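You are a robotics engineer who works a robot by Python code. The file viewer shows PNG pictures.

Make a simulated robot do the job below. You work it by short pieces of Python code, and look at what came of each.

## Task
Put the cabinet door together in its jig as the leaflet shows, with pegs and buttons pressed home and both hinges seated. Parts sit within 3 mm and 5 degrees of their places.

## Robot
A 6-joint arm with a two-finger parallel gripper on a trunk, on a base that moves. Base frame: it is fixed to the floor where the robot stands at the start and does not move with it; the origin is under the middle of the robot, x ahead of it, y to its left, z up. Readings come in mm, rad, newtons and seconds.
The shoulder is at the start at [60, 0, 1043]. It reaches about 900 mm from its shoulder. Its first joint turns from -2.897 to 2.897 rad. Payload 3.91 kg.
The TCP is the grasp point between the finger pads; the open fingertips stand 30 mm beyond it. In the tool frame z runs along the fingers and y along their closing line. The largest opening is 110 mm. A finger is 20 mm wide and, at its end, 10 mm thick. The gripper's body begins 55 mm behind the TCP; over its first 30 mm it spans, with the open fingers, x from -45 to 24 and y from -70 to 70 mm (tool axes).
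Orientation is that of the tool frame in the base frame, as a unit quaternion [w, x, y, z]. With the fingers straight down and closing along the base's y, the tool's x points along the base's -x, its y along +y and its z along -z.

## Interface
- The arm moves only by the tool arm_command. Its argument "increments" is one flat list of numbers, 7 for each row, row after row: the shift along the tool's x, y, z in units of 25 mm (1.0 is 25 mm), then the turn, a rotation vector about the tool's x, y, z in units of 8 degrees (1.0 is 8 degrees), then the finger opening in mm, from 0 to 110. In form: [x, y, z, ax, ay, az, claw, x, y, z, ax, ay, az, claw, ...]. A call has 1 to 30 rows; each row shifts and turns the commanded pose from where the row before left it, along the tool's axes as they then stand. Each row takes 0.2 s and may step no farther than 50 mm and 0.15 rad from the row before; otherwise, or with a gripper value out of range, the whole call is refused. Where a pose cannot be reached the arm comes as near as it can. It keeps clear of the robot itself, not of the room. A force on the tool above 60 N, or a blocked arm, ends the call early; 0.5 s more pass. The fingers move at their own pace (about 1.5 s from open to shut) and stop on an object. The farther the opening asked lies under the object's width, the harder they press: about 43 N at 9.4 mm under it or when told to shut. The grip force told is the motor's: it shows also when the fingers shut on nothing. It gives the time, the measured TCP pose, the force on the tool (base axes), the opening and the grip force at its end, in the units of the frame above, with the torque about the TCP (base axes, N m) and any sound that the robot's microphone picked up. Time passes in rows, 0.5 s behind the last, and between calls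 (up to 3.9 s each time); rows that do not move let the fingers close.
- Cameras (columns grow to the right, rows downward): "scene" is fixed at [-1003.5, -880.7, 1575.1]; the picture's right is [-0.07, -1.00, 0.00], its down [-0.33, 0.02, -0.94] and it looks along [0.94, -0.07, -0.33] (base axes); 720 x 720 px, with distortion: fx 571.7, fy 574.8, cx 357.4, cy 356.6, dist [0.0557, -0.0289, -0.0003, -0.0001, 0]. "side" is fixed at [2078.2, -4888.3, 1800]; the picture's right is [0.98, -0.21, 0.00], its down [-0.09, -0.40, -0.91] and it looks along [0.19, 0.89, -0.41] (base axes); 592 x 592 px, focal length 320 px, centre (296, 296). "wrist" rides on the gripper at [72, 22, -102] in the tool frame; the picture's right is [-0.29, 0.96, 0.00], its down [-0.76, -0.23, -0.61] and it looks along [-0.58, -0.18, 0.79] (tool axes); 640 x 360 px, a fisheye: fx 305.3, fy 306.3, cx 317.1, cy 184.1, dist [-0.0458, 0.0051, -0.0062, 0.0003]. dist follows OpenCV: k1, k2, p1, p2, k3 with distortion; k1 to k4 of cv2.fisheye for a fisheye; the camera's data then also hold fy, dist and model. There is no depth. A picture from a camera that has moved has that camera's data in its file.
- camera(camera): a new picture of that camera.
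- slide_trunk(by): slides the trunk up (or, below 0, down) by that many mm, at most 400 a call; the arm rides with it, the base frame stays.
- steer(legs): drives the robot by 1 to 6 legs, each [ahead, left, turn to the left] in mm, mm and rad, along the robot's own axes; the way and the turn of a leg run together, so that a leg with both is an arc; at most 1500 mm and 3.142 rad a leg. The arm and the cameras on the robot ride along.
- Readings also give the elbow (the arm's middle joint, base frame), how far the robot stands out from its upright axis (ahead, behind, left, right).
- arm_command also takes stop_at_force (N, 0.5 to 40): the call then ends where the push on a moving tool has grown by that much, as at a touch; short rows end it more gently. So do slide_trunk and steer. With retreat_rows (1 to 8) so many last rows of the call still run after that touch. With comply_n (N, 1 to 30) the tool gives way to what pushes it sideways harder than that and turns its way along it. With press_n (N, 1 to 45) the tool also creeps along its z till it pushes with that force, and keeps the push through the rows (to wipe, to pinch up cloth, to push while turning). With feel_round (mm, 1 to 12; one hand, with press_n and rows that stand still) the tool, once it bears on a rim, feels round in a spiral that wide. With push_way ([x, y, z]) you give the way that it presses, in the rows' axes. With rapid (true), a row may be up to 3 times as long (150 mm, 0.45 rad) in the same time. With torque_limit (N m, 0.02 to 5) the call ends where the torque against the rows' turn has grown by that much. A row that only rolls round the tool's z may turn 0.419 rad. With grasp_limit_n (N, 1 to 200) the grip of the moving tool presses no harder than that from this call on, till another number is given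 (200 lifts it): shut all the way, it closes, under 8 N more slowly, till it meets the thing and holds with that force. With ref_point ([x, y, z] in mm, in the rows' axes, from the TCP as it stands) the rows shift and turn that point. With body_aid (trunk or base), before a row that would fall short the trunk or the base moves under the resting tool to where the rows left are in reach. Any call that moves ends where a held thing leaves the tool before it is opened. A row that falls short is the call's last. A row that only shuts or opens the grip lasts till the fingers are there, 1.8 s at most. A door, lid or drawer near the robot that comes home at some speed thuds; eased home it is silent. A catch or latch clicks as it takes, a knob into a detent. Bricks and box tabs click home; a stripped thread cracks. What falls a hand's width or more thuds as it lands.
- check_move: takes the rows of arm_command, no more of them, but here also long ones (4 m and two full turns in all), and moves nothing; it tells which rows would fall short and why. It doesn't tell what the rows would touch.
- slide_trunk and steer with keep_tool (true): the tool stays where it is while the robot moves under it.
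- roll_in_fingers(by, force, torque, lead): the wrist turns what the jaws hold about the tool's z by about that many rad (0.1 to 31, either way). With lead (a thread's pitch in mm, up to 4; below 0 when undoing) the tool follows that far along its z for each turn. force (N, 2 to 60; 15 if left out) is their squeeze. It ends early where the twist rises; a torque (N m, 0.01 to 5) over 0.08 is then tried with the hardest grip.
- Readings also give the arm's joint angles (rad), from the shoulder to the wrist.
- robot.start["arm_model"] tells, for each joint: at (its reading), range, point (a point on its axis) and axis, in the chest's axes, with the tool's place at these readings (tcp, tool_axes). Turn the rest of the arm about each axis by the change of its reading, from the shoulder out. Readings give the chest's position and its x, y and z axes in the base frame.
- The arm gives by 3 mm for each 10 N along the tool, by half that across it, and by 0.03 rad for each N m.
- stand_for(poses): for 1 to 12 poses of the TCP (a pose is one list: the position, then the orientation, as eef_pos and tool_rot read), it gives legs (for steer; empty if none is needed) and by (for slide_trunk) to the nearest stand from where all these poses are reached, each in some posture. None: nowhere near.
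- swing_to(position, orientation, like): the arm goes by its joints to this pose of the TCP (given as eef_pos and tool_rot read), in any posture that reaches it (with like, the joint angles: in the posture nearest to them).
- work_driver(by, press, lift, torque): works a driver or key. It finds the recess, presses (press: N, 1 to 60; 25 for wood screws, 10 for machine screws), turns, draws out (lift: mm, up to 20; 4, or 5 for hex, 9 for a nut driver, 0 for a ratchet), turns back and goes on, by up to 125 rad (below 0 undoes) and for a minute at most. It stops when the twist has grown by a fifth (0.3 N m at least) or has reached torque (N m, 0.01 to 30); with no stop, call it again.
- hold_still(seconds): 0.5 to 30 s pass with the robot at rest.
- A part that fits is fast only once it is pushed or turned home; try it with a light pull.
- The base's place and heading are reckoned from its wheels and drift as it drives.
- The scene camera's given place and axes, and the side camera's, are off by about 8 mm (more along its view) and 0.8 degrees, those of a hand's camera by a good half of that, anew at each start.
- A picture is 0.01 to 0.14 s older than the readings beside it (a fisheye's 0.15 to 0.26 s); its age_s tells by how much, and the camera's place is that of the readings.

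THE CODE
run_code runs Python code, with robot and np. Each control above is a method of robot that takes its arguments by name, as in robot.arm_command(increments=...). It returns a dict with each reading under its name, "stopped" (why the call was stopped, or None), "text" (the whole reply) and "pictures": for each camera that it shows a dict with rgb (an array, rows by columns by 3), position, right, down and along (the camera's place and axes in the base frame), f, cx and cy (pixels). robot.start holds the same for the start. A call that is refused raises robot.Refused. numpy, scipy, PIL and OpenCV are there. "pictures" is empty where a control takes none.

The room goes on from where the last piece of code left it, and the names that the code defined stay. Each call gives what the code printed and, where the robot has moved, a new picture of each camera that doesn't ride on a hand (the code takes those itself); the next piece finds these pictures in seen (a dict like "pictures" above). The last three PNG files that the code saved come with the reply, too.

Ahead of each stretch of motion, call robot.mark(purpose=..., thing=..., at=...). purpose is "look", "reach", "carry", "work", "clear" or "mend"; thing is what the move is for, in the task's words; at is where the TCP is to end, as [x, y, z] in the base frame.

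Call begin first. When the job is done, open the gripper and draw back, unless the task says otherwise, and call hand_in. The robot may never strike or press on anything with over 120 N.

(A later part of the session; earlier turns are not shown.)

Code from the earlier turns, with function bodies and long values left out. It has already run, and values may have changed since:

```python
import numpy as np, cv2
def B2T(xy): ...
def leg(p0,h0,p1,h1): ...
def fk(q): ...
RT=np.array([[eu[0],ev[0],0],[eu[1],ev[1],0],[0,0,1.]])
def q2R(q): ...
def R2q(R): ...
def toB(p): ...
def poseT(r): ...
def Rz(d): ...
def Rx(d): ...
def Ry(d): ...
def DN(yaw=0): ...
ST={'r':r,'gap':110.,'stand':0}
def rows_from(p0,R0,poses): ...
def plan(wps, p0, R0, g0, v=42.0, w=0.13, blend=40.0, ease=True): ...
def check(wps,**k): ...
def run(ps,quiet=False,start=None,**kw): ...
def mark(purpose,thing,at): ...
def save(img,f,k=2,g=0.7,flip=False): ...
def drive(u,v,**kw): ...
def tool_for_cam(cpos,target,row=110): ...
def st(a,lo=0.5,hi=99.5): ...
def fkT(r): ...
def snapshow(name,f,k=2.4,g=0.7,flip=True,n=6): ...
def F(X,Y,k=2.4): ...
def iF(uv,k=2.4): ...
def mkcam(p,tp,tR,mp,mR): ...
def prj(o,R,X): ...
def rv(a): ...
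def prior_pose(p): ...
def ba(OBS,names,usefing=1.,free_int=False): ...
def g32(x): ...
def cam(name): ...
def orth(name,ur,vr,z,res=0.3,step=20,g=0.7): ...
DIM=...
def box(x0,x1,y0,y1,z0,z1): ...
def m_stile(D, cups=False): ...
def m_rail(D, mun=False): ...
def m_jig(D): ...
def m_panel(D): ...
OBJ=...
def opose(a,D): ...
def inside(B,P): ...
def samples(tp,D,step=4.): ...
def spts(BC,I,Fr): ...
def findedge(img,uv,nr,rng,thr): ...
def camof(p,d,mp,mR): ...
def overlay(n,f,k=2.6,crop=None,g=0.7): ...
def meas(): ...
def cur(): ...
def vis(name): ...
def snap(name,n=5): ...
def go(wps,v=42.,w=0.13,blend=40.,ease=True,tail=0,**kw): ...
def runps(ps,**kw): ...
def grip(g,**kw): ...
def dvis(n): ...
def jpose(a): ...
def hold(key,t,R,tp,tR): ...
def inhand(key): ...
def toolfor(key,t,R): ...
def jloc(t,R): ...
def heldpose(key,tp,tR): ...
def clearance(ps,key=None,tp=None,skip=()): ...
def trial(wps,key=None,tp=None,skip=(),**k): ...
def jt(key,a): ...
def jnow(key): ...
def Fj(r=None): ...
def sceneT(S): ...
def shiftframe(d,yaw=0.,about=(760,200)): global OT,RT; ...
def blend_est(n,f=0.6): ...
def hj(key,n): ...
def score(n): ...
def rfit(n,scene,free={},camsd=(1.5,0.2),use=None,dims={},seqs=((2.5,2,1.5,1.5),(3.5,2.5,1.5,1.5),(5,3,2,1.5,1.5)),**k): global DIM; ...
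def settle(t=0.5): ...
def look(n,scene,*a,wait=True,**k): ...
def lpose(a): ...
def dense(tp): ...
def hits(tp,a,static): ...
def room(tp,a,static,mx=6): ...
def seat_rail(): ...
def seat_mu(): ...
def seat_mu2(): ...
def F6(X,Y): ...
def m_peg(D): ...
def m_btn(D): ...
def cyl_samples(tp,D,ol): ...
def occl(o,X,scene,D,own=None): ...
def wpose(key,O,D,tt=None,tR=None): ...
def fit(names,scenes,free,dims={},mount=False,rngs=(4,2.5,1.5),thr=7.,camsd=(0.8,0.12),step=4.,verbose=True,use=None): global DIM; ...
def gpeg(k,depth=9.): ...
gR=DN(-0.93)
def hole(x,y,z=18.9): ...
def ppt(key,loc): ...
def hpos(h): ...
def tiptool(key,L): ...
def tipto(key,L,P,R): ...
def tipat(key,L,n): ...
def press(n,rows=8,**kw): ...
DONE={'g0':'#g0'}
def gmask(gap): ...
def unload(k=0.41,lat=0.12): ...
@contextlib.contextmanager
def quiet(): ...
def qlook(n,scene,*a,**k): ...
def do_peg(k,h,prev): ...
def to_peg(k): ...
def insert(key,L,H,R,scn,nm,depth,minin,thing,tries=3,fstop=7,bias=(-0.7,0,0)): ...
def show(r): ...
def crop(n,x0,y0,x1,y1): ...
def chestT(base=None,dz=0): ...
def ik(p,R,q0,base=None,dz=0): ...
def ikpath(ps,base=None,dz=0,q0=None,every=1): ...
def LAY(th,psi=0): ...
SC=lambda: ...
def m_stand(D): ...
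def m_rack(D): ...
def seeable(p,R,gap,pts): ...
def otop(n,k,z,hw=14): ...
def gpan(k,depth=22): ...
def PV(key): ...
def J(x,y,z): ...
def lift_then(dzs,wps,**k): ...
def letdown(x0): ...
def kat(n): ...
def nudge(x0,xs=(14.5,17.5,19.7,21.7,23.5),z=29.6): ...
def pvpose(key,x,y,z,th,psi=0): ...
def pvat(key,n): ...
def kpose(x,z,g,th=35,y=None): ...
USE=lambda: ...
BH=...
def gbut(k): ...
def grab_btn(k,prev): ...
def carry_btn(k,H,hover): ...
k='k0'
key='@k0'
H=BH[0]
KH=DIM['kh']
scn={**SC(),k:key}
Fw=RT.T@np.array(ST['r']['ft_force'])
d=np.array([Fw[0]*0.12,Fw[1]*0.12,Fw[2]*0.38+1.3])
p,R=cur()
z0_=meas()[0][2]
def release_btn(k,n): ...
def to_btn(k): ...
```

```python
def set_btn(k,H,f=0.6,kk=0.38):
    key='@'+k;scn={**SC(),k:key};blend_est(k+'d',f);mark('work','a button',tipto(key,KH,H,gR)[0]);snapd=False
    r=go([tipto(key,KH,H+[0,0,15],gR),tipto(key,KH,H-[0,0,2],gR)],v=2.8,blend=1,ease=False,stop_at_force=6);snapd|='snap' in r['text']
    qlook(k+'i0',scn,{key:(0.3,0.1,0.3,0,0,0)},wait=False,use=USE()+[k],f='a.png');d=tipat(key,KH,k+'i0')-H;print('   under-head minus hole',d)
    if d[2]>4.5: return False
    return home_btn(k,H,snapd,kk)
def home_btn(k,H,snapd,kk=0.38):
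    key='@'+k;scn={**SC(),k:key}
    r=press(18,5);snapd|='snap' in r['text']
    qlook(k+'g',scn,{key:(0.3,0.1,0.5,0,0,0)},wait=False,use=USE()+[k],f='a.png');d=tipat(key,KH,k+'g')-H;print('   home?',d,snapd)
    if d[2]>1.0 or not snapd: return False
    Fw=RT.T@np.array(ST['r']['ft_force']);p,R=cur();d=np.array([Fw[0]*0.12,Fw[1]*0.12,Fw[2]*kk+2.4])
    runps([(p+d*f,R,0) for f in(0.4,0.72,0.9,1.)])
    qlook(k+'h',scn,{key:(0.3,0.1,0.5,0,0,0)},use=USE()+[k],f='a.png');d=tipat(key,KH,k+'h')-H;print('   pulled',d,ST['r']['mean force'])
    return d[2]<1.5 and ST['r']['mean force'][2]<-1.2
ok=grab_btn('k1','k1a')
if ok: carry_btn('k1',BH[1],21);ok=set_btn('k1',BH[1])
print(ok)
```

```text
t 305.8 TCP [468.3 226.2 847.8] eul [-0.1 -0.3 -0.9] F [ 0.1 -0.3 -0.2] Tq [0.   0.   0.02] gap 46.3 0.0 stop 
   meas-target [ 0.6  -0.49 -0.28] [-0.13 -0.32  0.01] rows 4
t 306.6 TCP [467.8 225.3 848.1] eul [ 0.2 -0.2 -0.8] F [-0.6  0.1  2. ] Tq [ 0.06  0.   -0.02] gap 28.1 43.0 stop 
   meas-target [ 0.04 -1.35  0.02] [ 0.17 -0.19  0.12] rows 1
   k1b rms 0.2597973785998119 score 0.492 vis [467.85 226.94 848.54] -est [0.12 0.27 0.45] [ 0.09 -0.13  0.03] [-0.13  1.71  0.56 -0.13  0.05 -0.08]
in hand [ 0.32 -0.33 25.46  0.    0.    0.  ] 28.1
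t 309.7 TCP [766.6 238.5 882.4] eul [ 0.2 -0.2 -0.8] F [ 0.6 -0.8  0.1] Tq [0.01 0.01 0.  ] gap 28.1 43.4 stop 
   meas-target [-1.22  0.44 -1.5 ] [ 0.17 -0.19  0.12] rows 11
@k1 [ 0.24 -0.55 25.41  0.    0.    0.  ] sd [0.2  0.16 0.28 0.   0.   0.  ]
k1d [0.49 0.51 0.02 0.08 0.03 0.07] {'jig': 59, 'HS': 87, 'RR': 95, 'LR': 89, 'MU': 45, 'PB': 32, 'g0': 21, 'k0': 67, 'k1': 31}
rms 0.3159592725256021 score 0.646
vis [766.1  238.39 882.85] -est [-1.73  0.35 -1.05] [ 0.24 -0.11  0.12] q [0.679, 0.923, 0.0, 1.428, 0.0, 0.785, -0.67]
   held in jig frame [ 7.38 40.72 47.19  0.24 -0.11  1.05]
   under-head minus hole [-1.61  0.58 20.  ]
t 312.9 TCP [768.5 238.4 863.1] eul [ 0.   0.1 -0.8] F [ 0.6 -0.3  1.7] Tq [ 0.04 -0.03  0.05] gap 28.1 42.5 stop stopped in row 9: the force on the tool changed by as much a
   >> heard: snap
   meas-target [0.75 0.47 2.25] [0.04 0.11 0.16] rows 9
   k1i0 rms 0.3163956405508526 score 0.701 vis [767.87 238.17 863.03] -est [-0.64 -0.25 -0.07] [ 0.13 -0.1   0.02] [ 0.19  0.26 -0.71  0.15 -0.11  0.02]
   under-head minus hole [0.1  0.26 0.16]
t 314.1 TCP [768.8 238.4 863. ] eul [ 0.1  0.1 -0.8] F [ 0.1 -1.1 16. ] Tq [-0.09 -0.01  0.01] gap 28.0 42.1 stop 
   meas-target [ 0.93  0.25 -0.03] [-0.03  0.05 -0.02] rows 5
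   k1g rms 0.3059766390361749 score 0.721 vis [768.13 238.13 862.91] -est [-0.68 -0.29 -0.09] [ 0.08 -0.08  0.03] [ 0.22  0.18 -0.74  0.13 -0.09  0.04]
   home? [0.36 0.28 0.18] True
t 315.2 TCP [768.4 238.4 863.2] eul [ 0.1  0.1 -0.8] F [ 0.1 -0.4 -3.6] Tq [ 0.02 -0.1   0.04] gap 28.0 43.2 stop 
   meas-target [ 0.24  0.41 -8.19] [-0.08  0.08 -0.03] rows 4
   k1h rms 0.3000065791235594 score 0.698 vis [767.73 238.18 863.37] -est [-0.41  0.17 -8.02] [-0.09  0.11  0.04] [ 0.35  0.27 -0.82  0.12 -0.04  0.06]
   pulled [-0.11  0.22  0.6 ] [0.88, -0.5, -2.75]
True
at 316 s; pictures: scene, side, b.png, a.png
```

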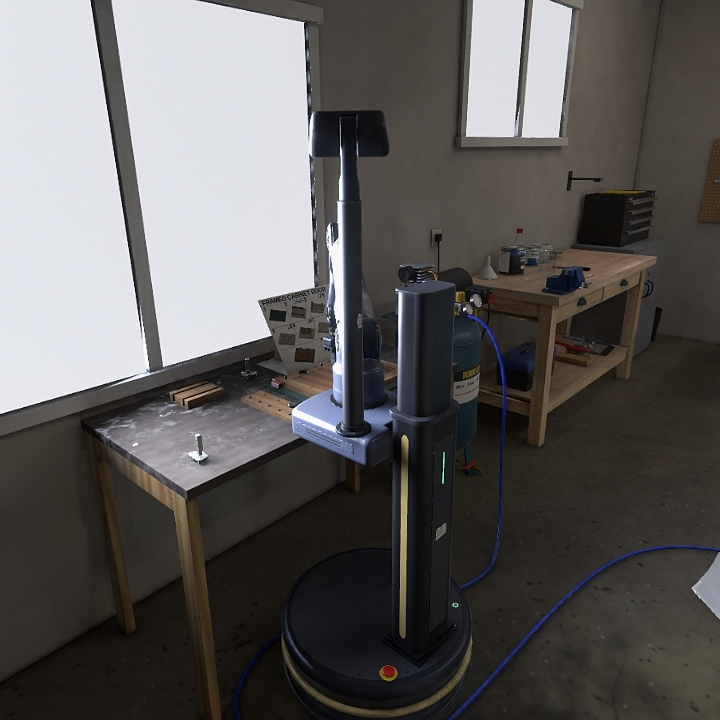

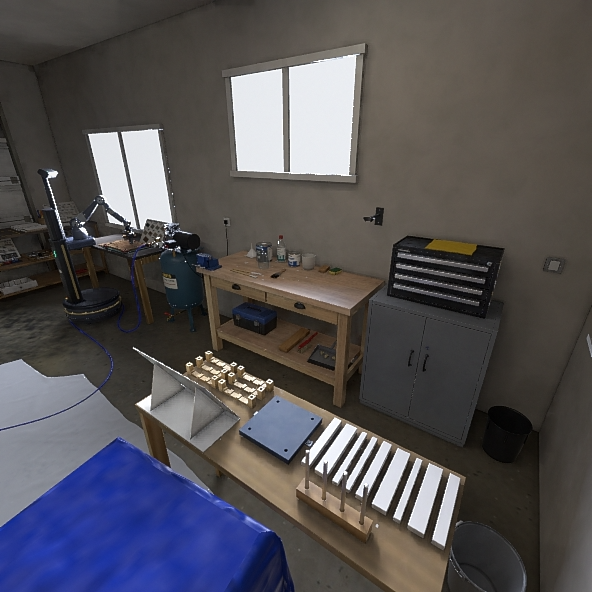

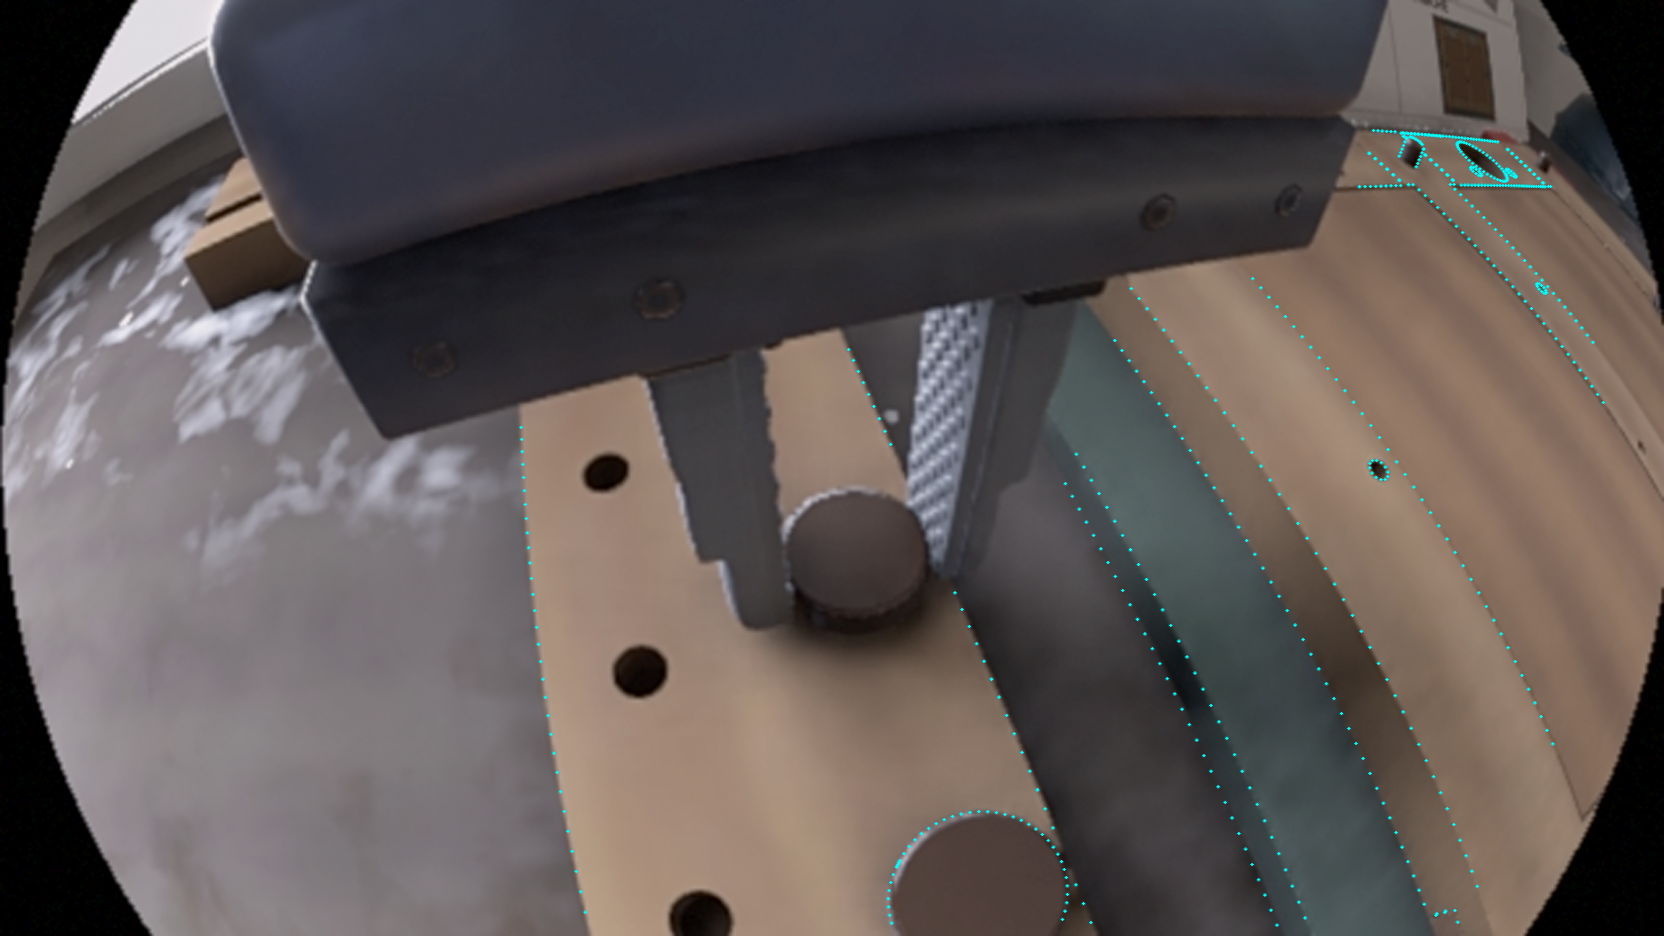

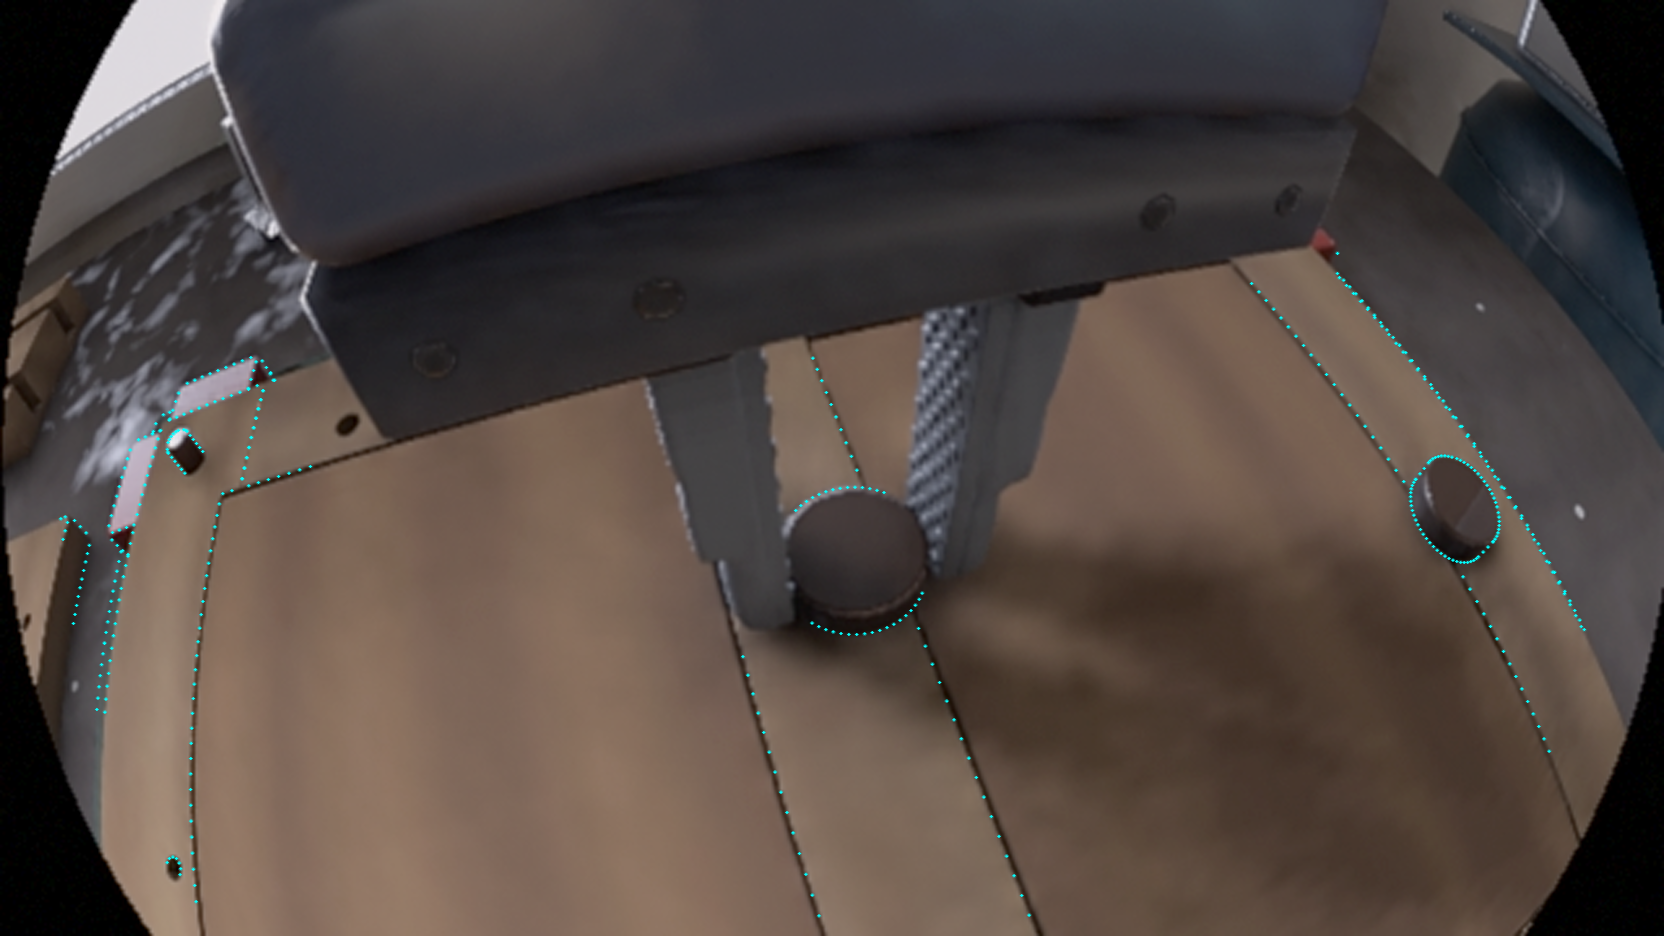

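```python
ikpath([(gbut('k2'),gR),(gbut('k3'),gR),(gbut('k3')+[0,0,50],gR),(BH[3]+[0,0,34],gR)])
release_btn('k1','k1h');n=to_btn('k2')
ok=grab_btn('k2',n)
if ok: carry_btn('k2',BH[2],21);ok=set_btn('k2',BH[2],kk=0.36)
print(ok)
```

```text
0 [467. 157. 848.] [ 0.03  0.77  2.08 -0.    0.28 -0.02] err 0.0 dq 0.67 wrist [ 467.  157. 1053.] elbow [ 464.   92. 1384.]
1 [466.  87. 848.] [ 0.04  0.75  2.3  -0.    0.1  -0.03] err 0.0 dq 0.21 wrist [ 466.   87. 1053.] elbow [ 466.   84. 1390.]
2 [466.  87. 898.] [ 0.04  0.53  2.31 -0.    0.3  -0.03] err 0.0 dq 0.22 wrist [ 466.   87. 1103.] elbow [ 462.   16. 1433.]
3 [593. 200. 863.] [ 0.38  0.79  1.86  0.    0.48 -0.37] err 0.0 dq 0.45 wrist [ 593.  200. 1068.] elbow [ 544.   80. 1380.]
t 316.7 TCP [765.8 238.7 863.4] eul [-0.  -0.1 -0.9] F [0.5 0.2 0.1] Tq [ 0.03  0.   -0.02] gap 45.9 0.0 stop 
   meas-target [-1.9   0.49  0.03] [-0.19 -0.2  -0.22] rows 2
t 320.1 TCP [466.5 159.1 868.7] eul [ 0.1  0.1 -0.9] F [0.2 1.1 0.7] Tq [-0.01  0.04 -0.02] gap 45.9 0.0 stop 
   meas-target [-0.06  2.17  1.87] [0.15 0.06 0.01] rows 11
   k2a rms 0.3024693433094227 score 0.586 vis [466.1  159.02 868.61] -est [-0.5   2.07  1.78] [-0.06  0.03 -0.06] [-0.32  0.63  0.27  0.05  0.11 -0.04]
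[467.22 157.    24.48   0.     0.     0.  ]
t 321.9 TCP [467.1 157.4 846.3] eul [-0.  -0.1 -0.9] F [-0.1 -0.1  0.7] Tq [-0.01  0.01 -0.02] gap 45.9 0.0 stop 
   meas-target [ 0.41  0.42 -1.58] [-0.04 -0.11  0.01] rows 4
t 322.8 TCP [467.3 157.6 846.3] eul [-0.  -0.1 -0.9] F [0.3 0.1 0.3] Tq [ 0.01  0.01 -0.02] gap 28.0 43.1 stop 
   meas-target [ 0.55  0.56 -1.58] [-0.04 -0.11  0.01] rows 1
   k2b rms 0.29972300285233194 score 0.541 vis [467.55 158.01 848.9 ] -est [0.83 1.   1.02] [-0.14 -0.01 -0.03] [ 0.12  0.78  2.71 -0.03  0.04 -0.03]
in hand [ 0.95  0.32 26.02  0.    0.    0.  ] 28.0
t 326.1 TCP [747.2 156.6 883.7] eul [-0.  -0.1 -0.9] F [-0.5  0.6  0.3] Tq [0.01 0.01 0.04] gap 28.0 43.2 stop 
   meas-target [-1.35 -2.33 -0.76] [-0.04 -0.11  0.01] rows 11
@k2 [ 0.21 -0.48 25.99  0.    0.    0.  ] sd [0.19 0.15 0.28 0.   0.   0.  ]
k2d [ 0.22  0.02  0.32  0.08  0.08 -0.08] {'jig': 140, 'PS': 67, 'RR': 105, 'LR': 97, 'MU': 46, 'PB': 102, 'g3': 22, 'g4': 7, 'k0': 65, 'k1': 26, 'k2': 32}
rms 0.3703140774252454 score 0.653
vis [747.92 156.19 884.06] -est [-0.6  -2.79 -0.4 ] [-0.03  0.05 -0.12] q [0.77, 0.805, 0.0, 1.698, -0.002, 0.639, -0.756]
   held in jig frame [ -9.6  -41.87  47.82  -0.03   0.05   0.81]
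   under-head minus hole [-0.64 -2.06 20.63]
t 328.9 TCP [749.8 159.  861.5] eul [ 0.  -0.3 -0.9] F [1.5 1.1 1.5] Tq [-0.02 -0.09  0.  ] gap 28.0 43.2 stop 
   >> heard: snap
   meas-target [1.24 0.78 0.07] [ 0.02 -0.26  0.01] rows 9
   k2i0 rms 0.3291989177755315 score 0.693 vis [748.64 157.77 863.21] -est [ 0.11 -0.46  1.77] [ 0.02 -0.02 -0.09] [-0.33 -1.23  1.72  0.02  0.16 -0.03]
   under-head minus hole [ 0.12 -0.75 -0.47]
t 330.2 TCP [749.7 158.9 861.4] eul [ 0.1 -0.3 -0.9] F [ 0.9  0.6 20.5] Tq [-0.04 -0.02  0.  ] gap 28.0 43.4 stop 
   meas-target [ 1.05  1.17 -1.81] [ 0.1  -0.28  0.11] rows 5
   k2g rms 0.31471326535293875 score 0.718 vis [748.89 158.   862.41] -est [-0.8  -0.94  1.01] [ 0.01  0.13 -0.1 ] [-0.93 -0.51  0.91  0.06  0.09 -0.02]
   home? [ 0.48 -0.57 -1.44] True
t 331.4 TCP [748.4 158.7 863.8] eul [-0.2 -0.2 -0.9] F [ 1.8  0.7 -5. ] Tq [ 0.05 -0.05  0.04] gap 28.0 42.6 stop 
   meas-target [-0.65  0.63 -8.39] [-0.33 -0.    0.1 ] rows 4
   k2h rms 0.30270408827374135 score 0.696 vis [748.48 157.94 863.59] -est [-0.52 -0.14 -8.59] [-0.06  0.09 -0.03] [ 0.3  -0.15  0.18  0.18  0.07 -0.09]
   pulled [ 0.03 -0.7  -0.27] [2.47, -0.66, -4.66]
True
at 332 s; pictures: scene, side, c.png, b.png, a.png
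```

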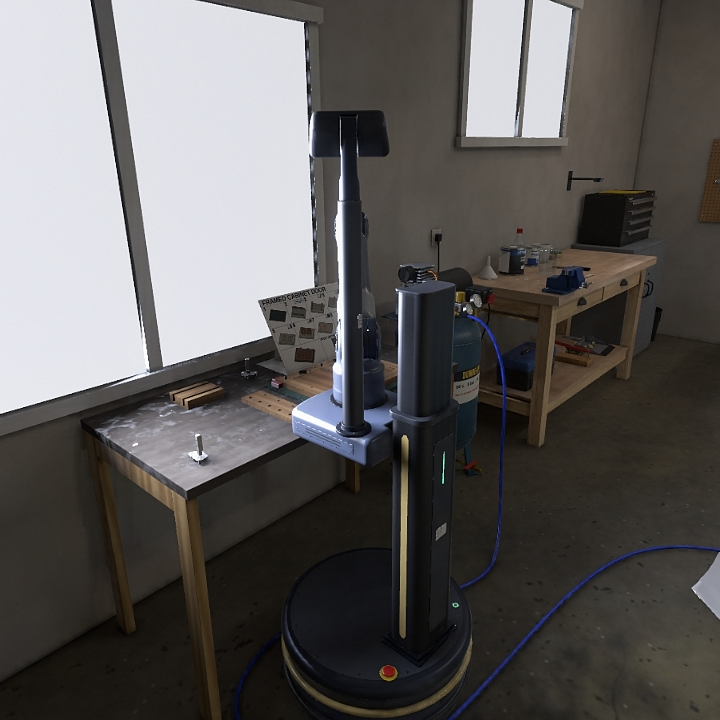

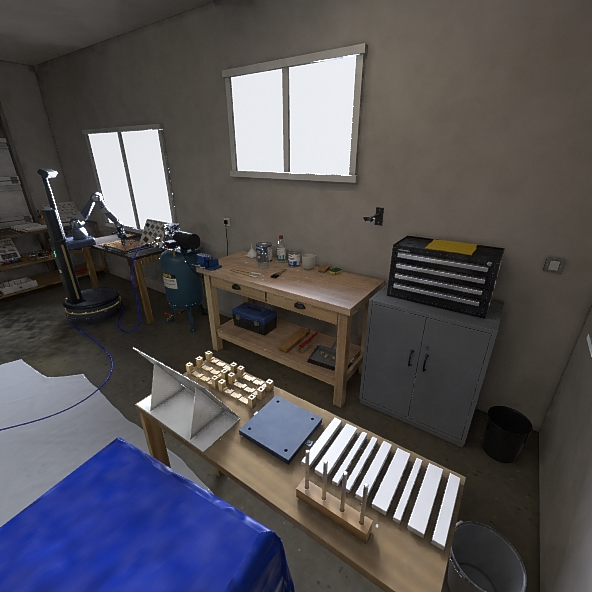

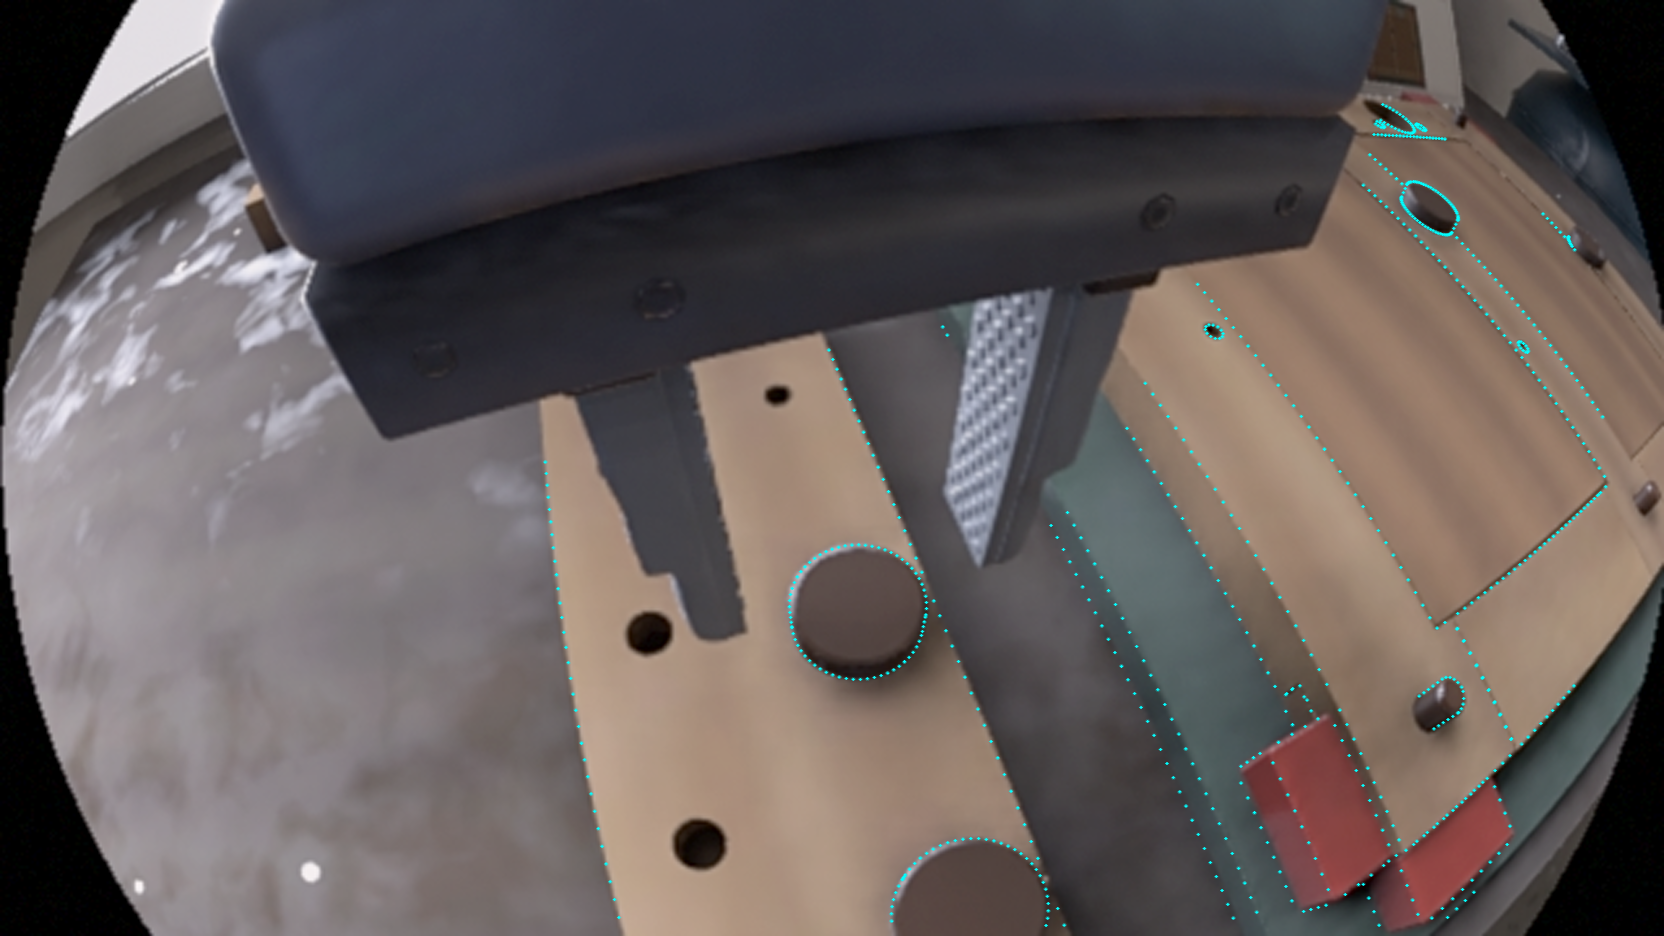

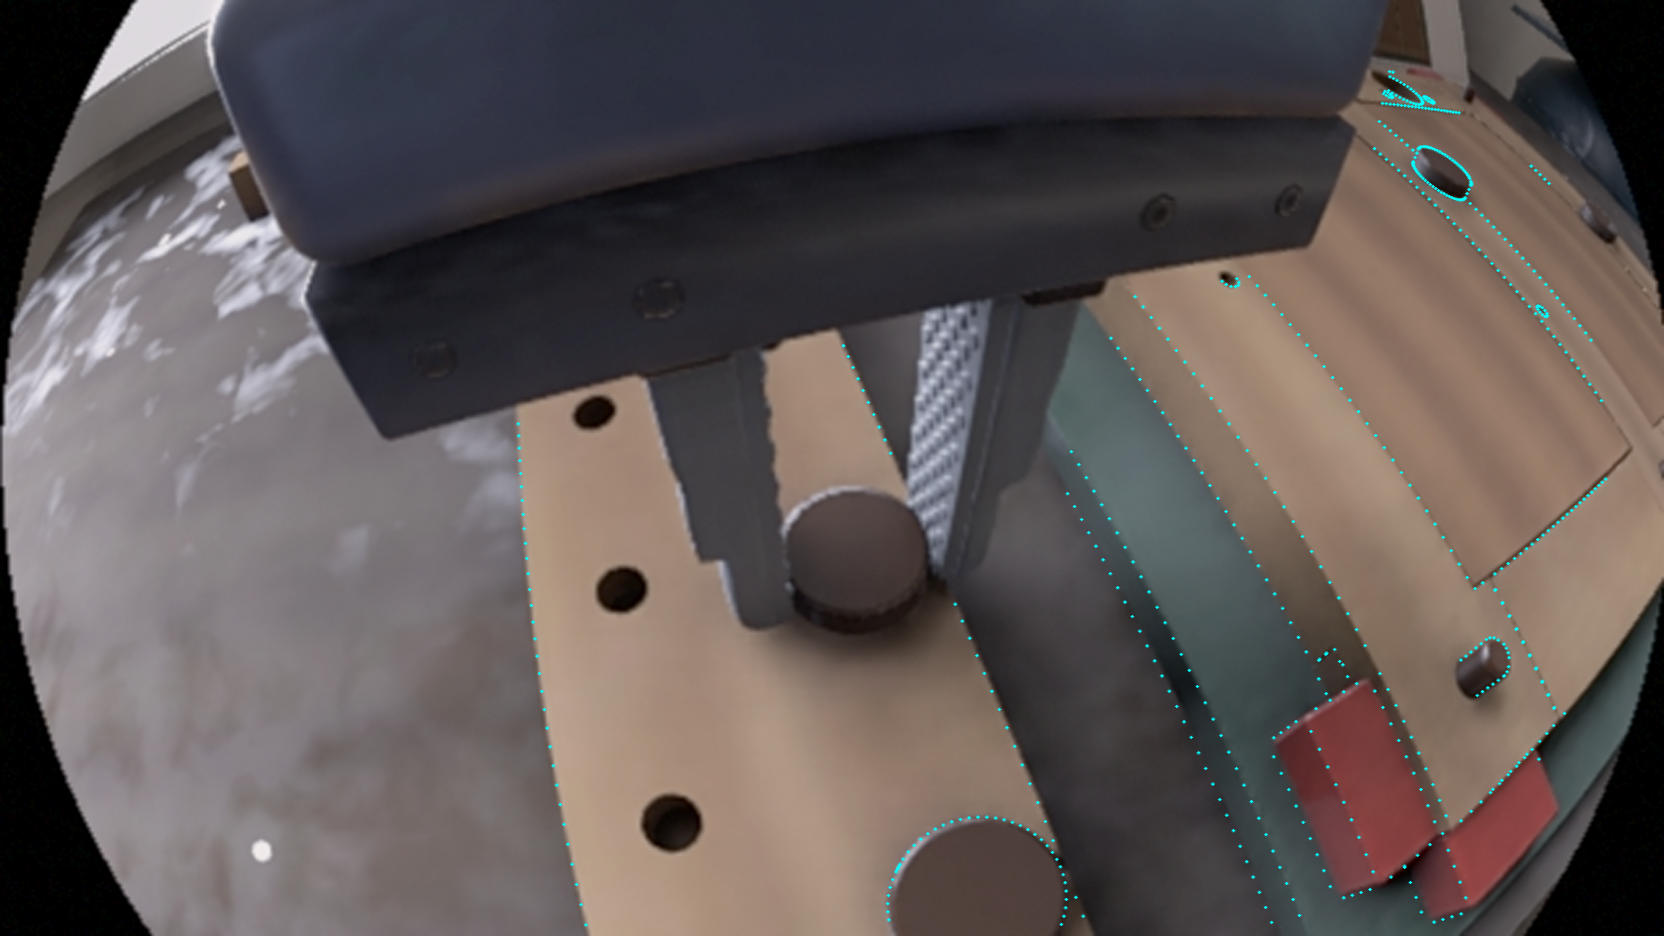

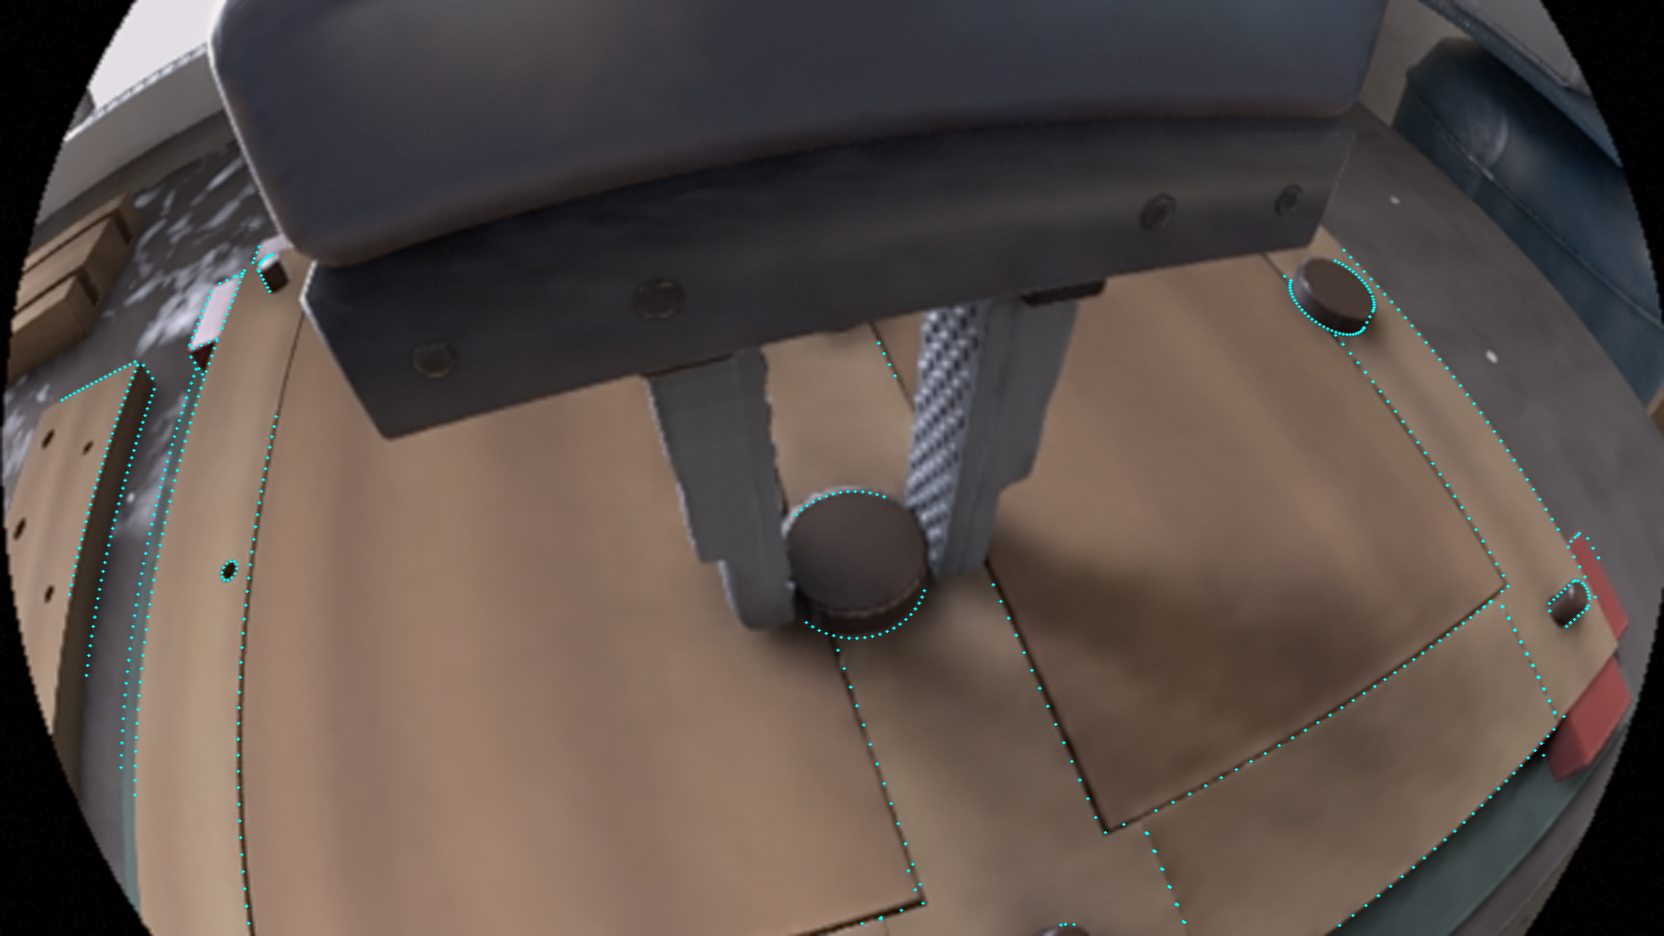

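```python
OBJ['@k2'][2]=25.6;OBJ['@k2'][0]=0.2
ST['est']=vis('k2h');p0,R0=cur();gp=gbut('k3')
wps=[(np.r_[p0[:2],898],gR,46),(gp+[28,6,46],gR,46),(gp+[0,0,19],gR,46),(gp-[0,1,2],gR,46)]
ps=plan(wps,*cur(),46,blend=25);clearance(ps);c=robot.check_move(increments=rows_from(*cur(),ps));print(c['text'])
if 'every row' in c['text']:
    release_btn('k2','k2h');n=to_btn('k3');print(ST['r']['joint angles'])
```

```text
clearance {'hingeA': (261, 9), 'hingeB': (279, 0), 'pegs': (0, 9), 'rack': (294, 9), 'frame': (14, 0), 'sill': (413, 0), 'window': (430, 0), 'chest': (10, 9), 'armbase': (55, 9), 'leaflet': (233, 0)}
every row is in reach
t 333.5 TCP [748.9 157.3 863.6] eul [-0.1 -0.1 -0.9] F [-0.7  0.4  0.8] Tq [-0.    0.01 -0.03] gap 45.7 0.2 stop 
   meas-target [ 0.45 -0.63  0.01] [-0.22  0.01  0.12] rows 2
t 336.5 TCP [463.3  86.5 867.4] eul [-0.2 -0.2 -0.9] F [-0.5 -0.4  0.4] Tq [-0.01  0.01  0.01] gap 45.7 0.1 stop 
   meas-target [-2.56 -0.59  0.5 ] [-0.19 -0.17  0.01] rows 10
   k3a rms 0.30802290945794886 score 0.455 vis [463.43  86.17 868.35] -est [-2.4  -0.95  1.45] [-0.12 -0.07 -0.07] [-0.35  0.3   1.08  0.03  0.03 -0.03]
[466.17  86.95  24.51   0.     0.     0.  ]
[0.035, 0.66, 0.0, 2.307, -0.005, 0.175, -0.019]
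at 337 s; pictures: scene, side, c.png
```

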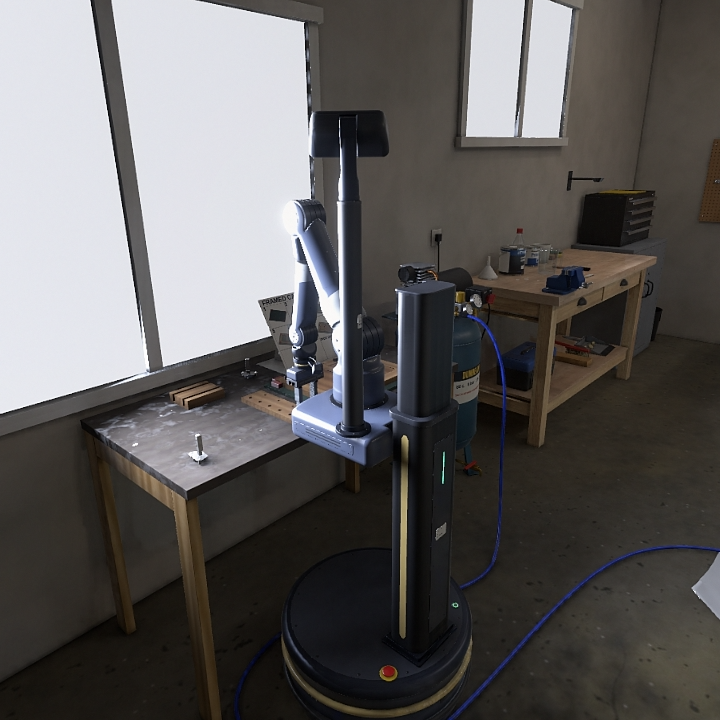

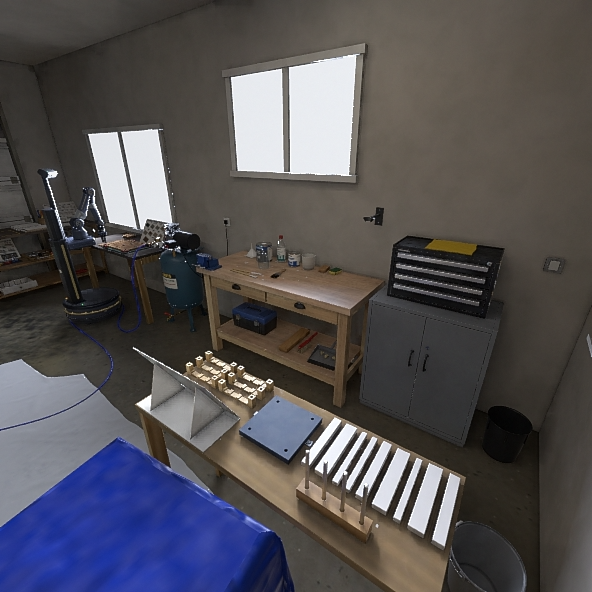

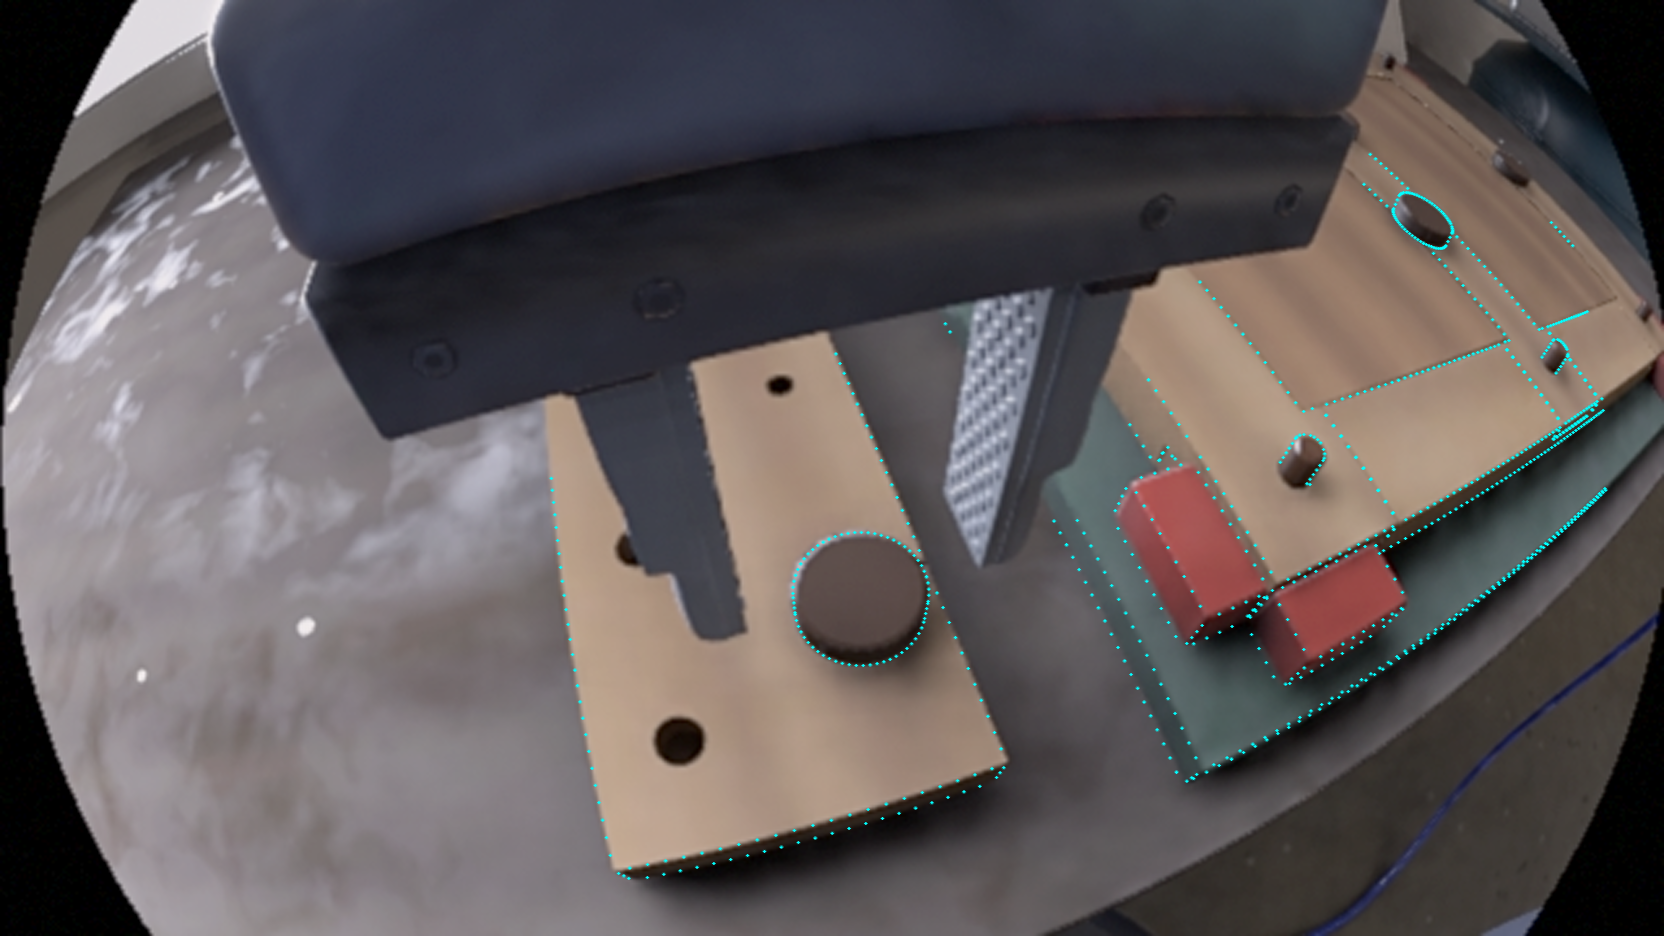

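```python
ok=grab_btn('k3','k3a')
if ok: carry_btn('k3',BH[3],21);ok=set_btn('k3',BH[3],kk=0.31)
print(ok)
```

```text
t 338.3 TCP [467.3  89.  848.5] eul [-0.2 -0.2 -0.9] F [-1.  -0.3 -0.4] Tq [-0.06 -0.01  0.04] gap 45.7 0.1 stop 
   meas-target [1.61 2.08 0.59] [-0.19 -0.17  0.01] rows 4
t 339.0 TCP [467.6  88.7 848.4] eul [-0.2 -0.2 -0.9] F [-0.3 -0.8 -0.2] Tq [0.01 0.   0.01] gap 27.9 42.4 stop 
   meas-target [1.96 1.73 0.49] [-0.19 -0.17  0.01] rows 1
   k3b rms 0.29538597325153576 score 0.468 vis [466.08  88.23 848.72] -est [0.41 1.26 0.81] [-0.15 -0.1  -0.06] [-0.7   0.63  0.2   0.02  0.01 -0.07]
in hand [ 1.21 -0.06 25.82  0.    0.    0.  ] 27.9
t 341.5 TCP [593.7 199.9 881.8] eul [ 0.4  0.1 -0.9] F [-0.3  0.4 -0.4] Tq [0.01 0.02 0.04] gap 27.6 42.8 stop 
   meas-target [ 1.07 -1.69 -2.46] [0.41 0.08 0.01] rows 8
@k3 [ 1.25 -0.44 25.78  0.    0.    0.  ] sd [0.17 0.15 0.28 0.   0.   0.  ]
k3d [ 0.12  0.2   0.89 -0.11  0.13  0.05] {'jig': 51, 'PS': 21, 'HS': 12, 'RR': 48, 'LR': 76, 'MU': 76, 'PB': 109, 'g2': 20, 'k0': 59, 'k1': 66, 'k2': 68, 'k3': 31}
rms 0.30327026180298694 score 0.626
vis [593.05 201.04 882.51] -est [ 0.46 -0.53 -1.74] [0.18 0.18 0.  ] q [0.38, 0.74, 0.0, 1.869, 0.009, 0.529, -0.375]
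   held in jig frame [-165.29   -0.49   46.47    0.18    0.18    0.94]
   under-head minus hole [ 0.3  -0.46 19.28]
t 344.0 TCP [591.9 201.6 863.6] eul [ 0.   0.1 -0.9] F [-0.3 -2.2  3.6] Tq [-0.06  0.09 -0.01] gap 27.7 43.1 stop 
   >> heard: snap
   meas-target [-0.78  0.02  2.37] [0.04 0.11 0.01] rows 8
   k3i0 rms 0.2922426209022994 score 0.613 vis [592.81 202.3  864.04] -est [0.17 0.69 2.82] [ 0.02  0.18 -0.02] [ 0.58  0.95  0.16  0.03  0.11 -0.03]
   under-head minus hole [0.06 0.77 0.88]
t 345.2 TCP [591.5 201.7 863.5] eul [ 0.   0.1 -0.9] F [-1.3 -2.9 17.5] Tq [-0.12  0.05 -0.02] gap 27.7 42.8 stop 
   meas-target [-1.3  -0.61 -0.54] [ 0.02 -0.07  0.03] rows 5
   k3g rms 0.2917838097797128 score 0.629 vis [592.57 202.23 863.39] -est [ 1.06  0.53 -0.11] [-0.13  0.04 -0.03] [ 0.66  0.89 -0.36 -0.1   0.08 -0.03]
   home? [-0.17  0.63  0.26] True
t 346.2 TCP [592.3 201.3 864.1] eul [ 0.1  0.2 -0.9] F [-0.9 -0.4 -2.2] Tq [0.01 0.05 0.  ] gap 27.7 42.2 stop 
   meas-target [-0.12 -0.53 -7.11] [0.17 0.06 0.03] rows 4
   k3h rms 0.26266830897420573 score 0.638 vis [592.72 202.17 864.21] -est [ 0.3   0.29 -7.  ] [ 0.09  0.   -0.08] [ 0.45  0.85  0.82 -0.1   0.04 -0.11]
   pulled [-0.04  0.61  1.16] [-0.85, 0.92, -2.8]
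True
at 347 s; pictures: scene, side, b.png, a.png
```

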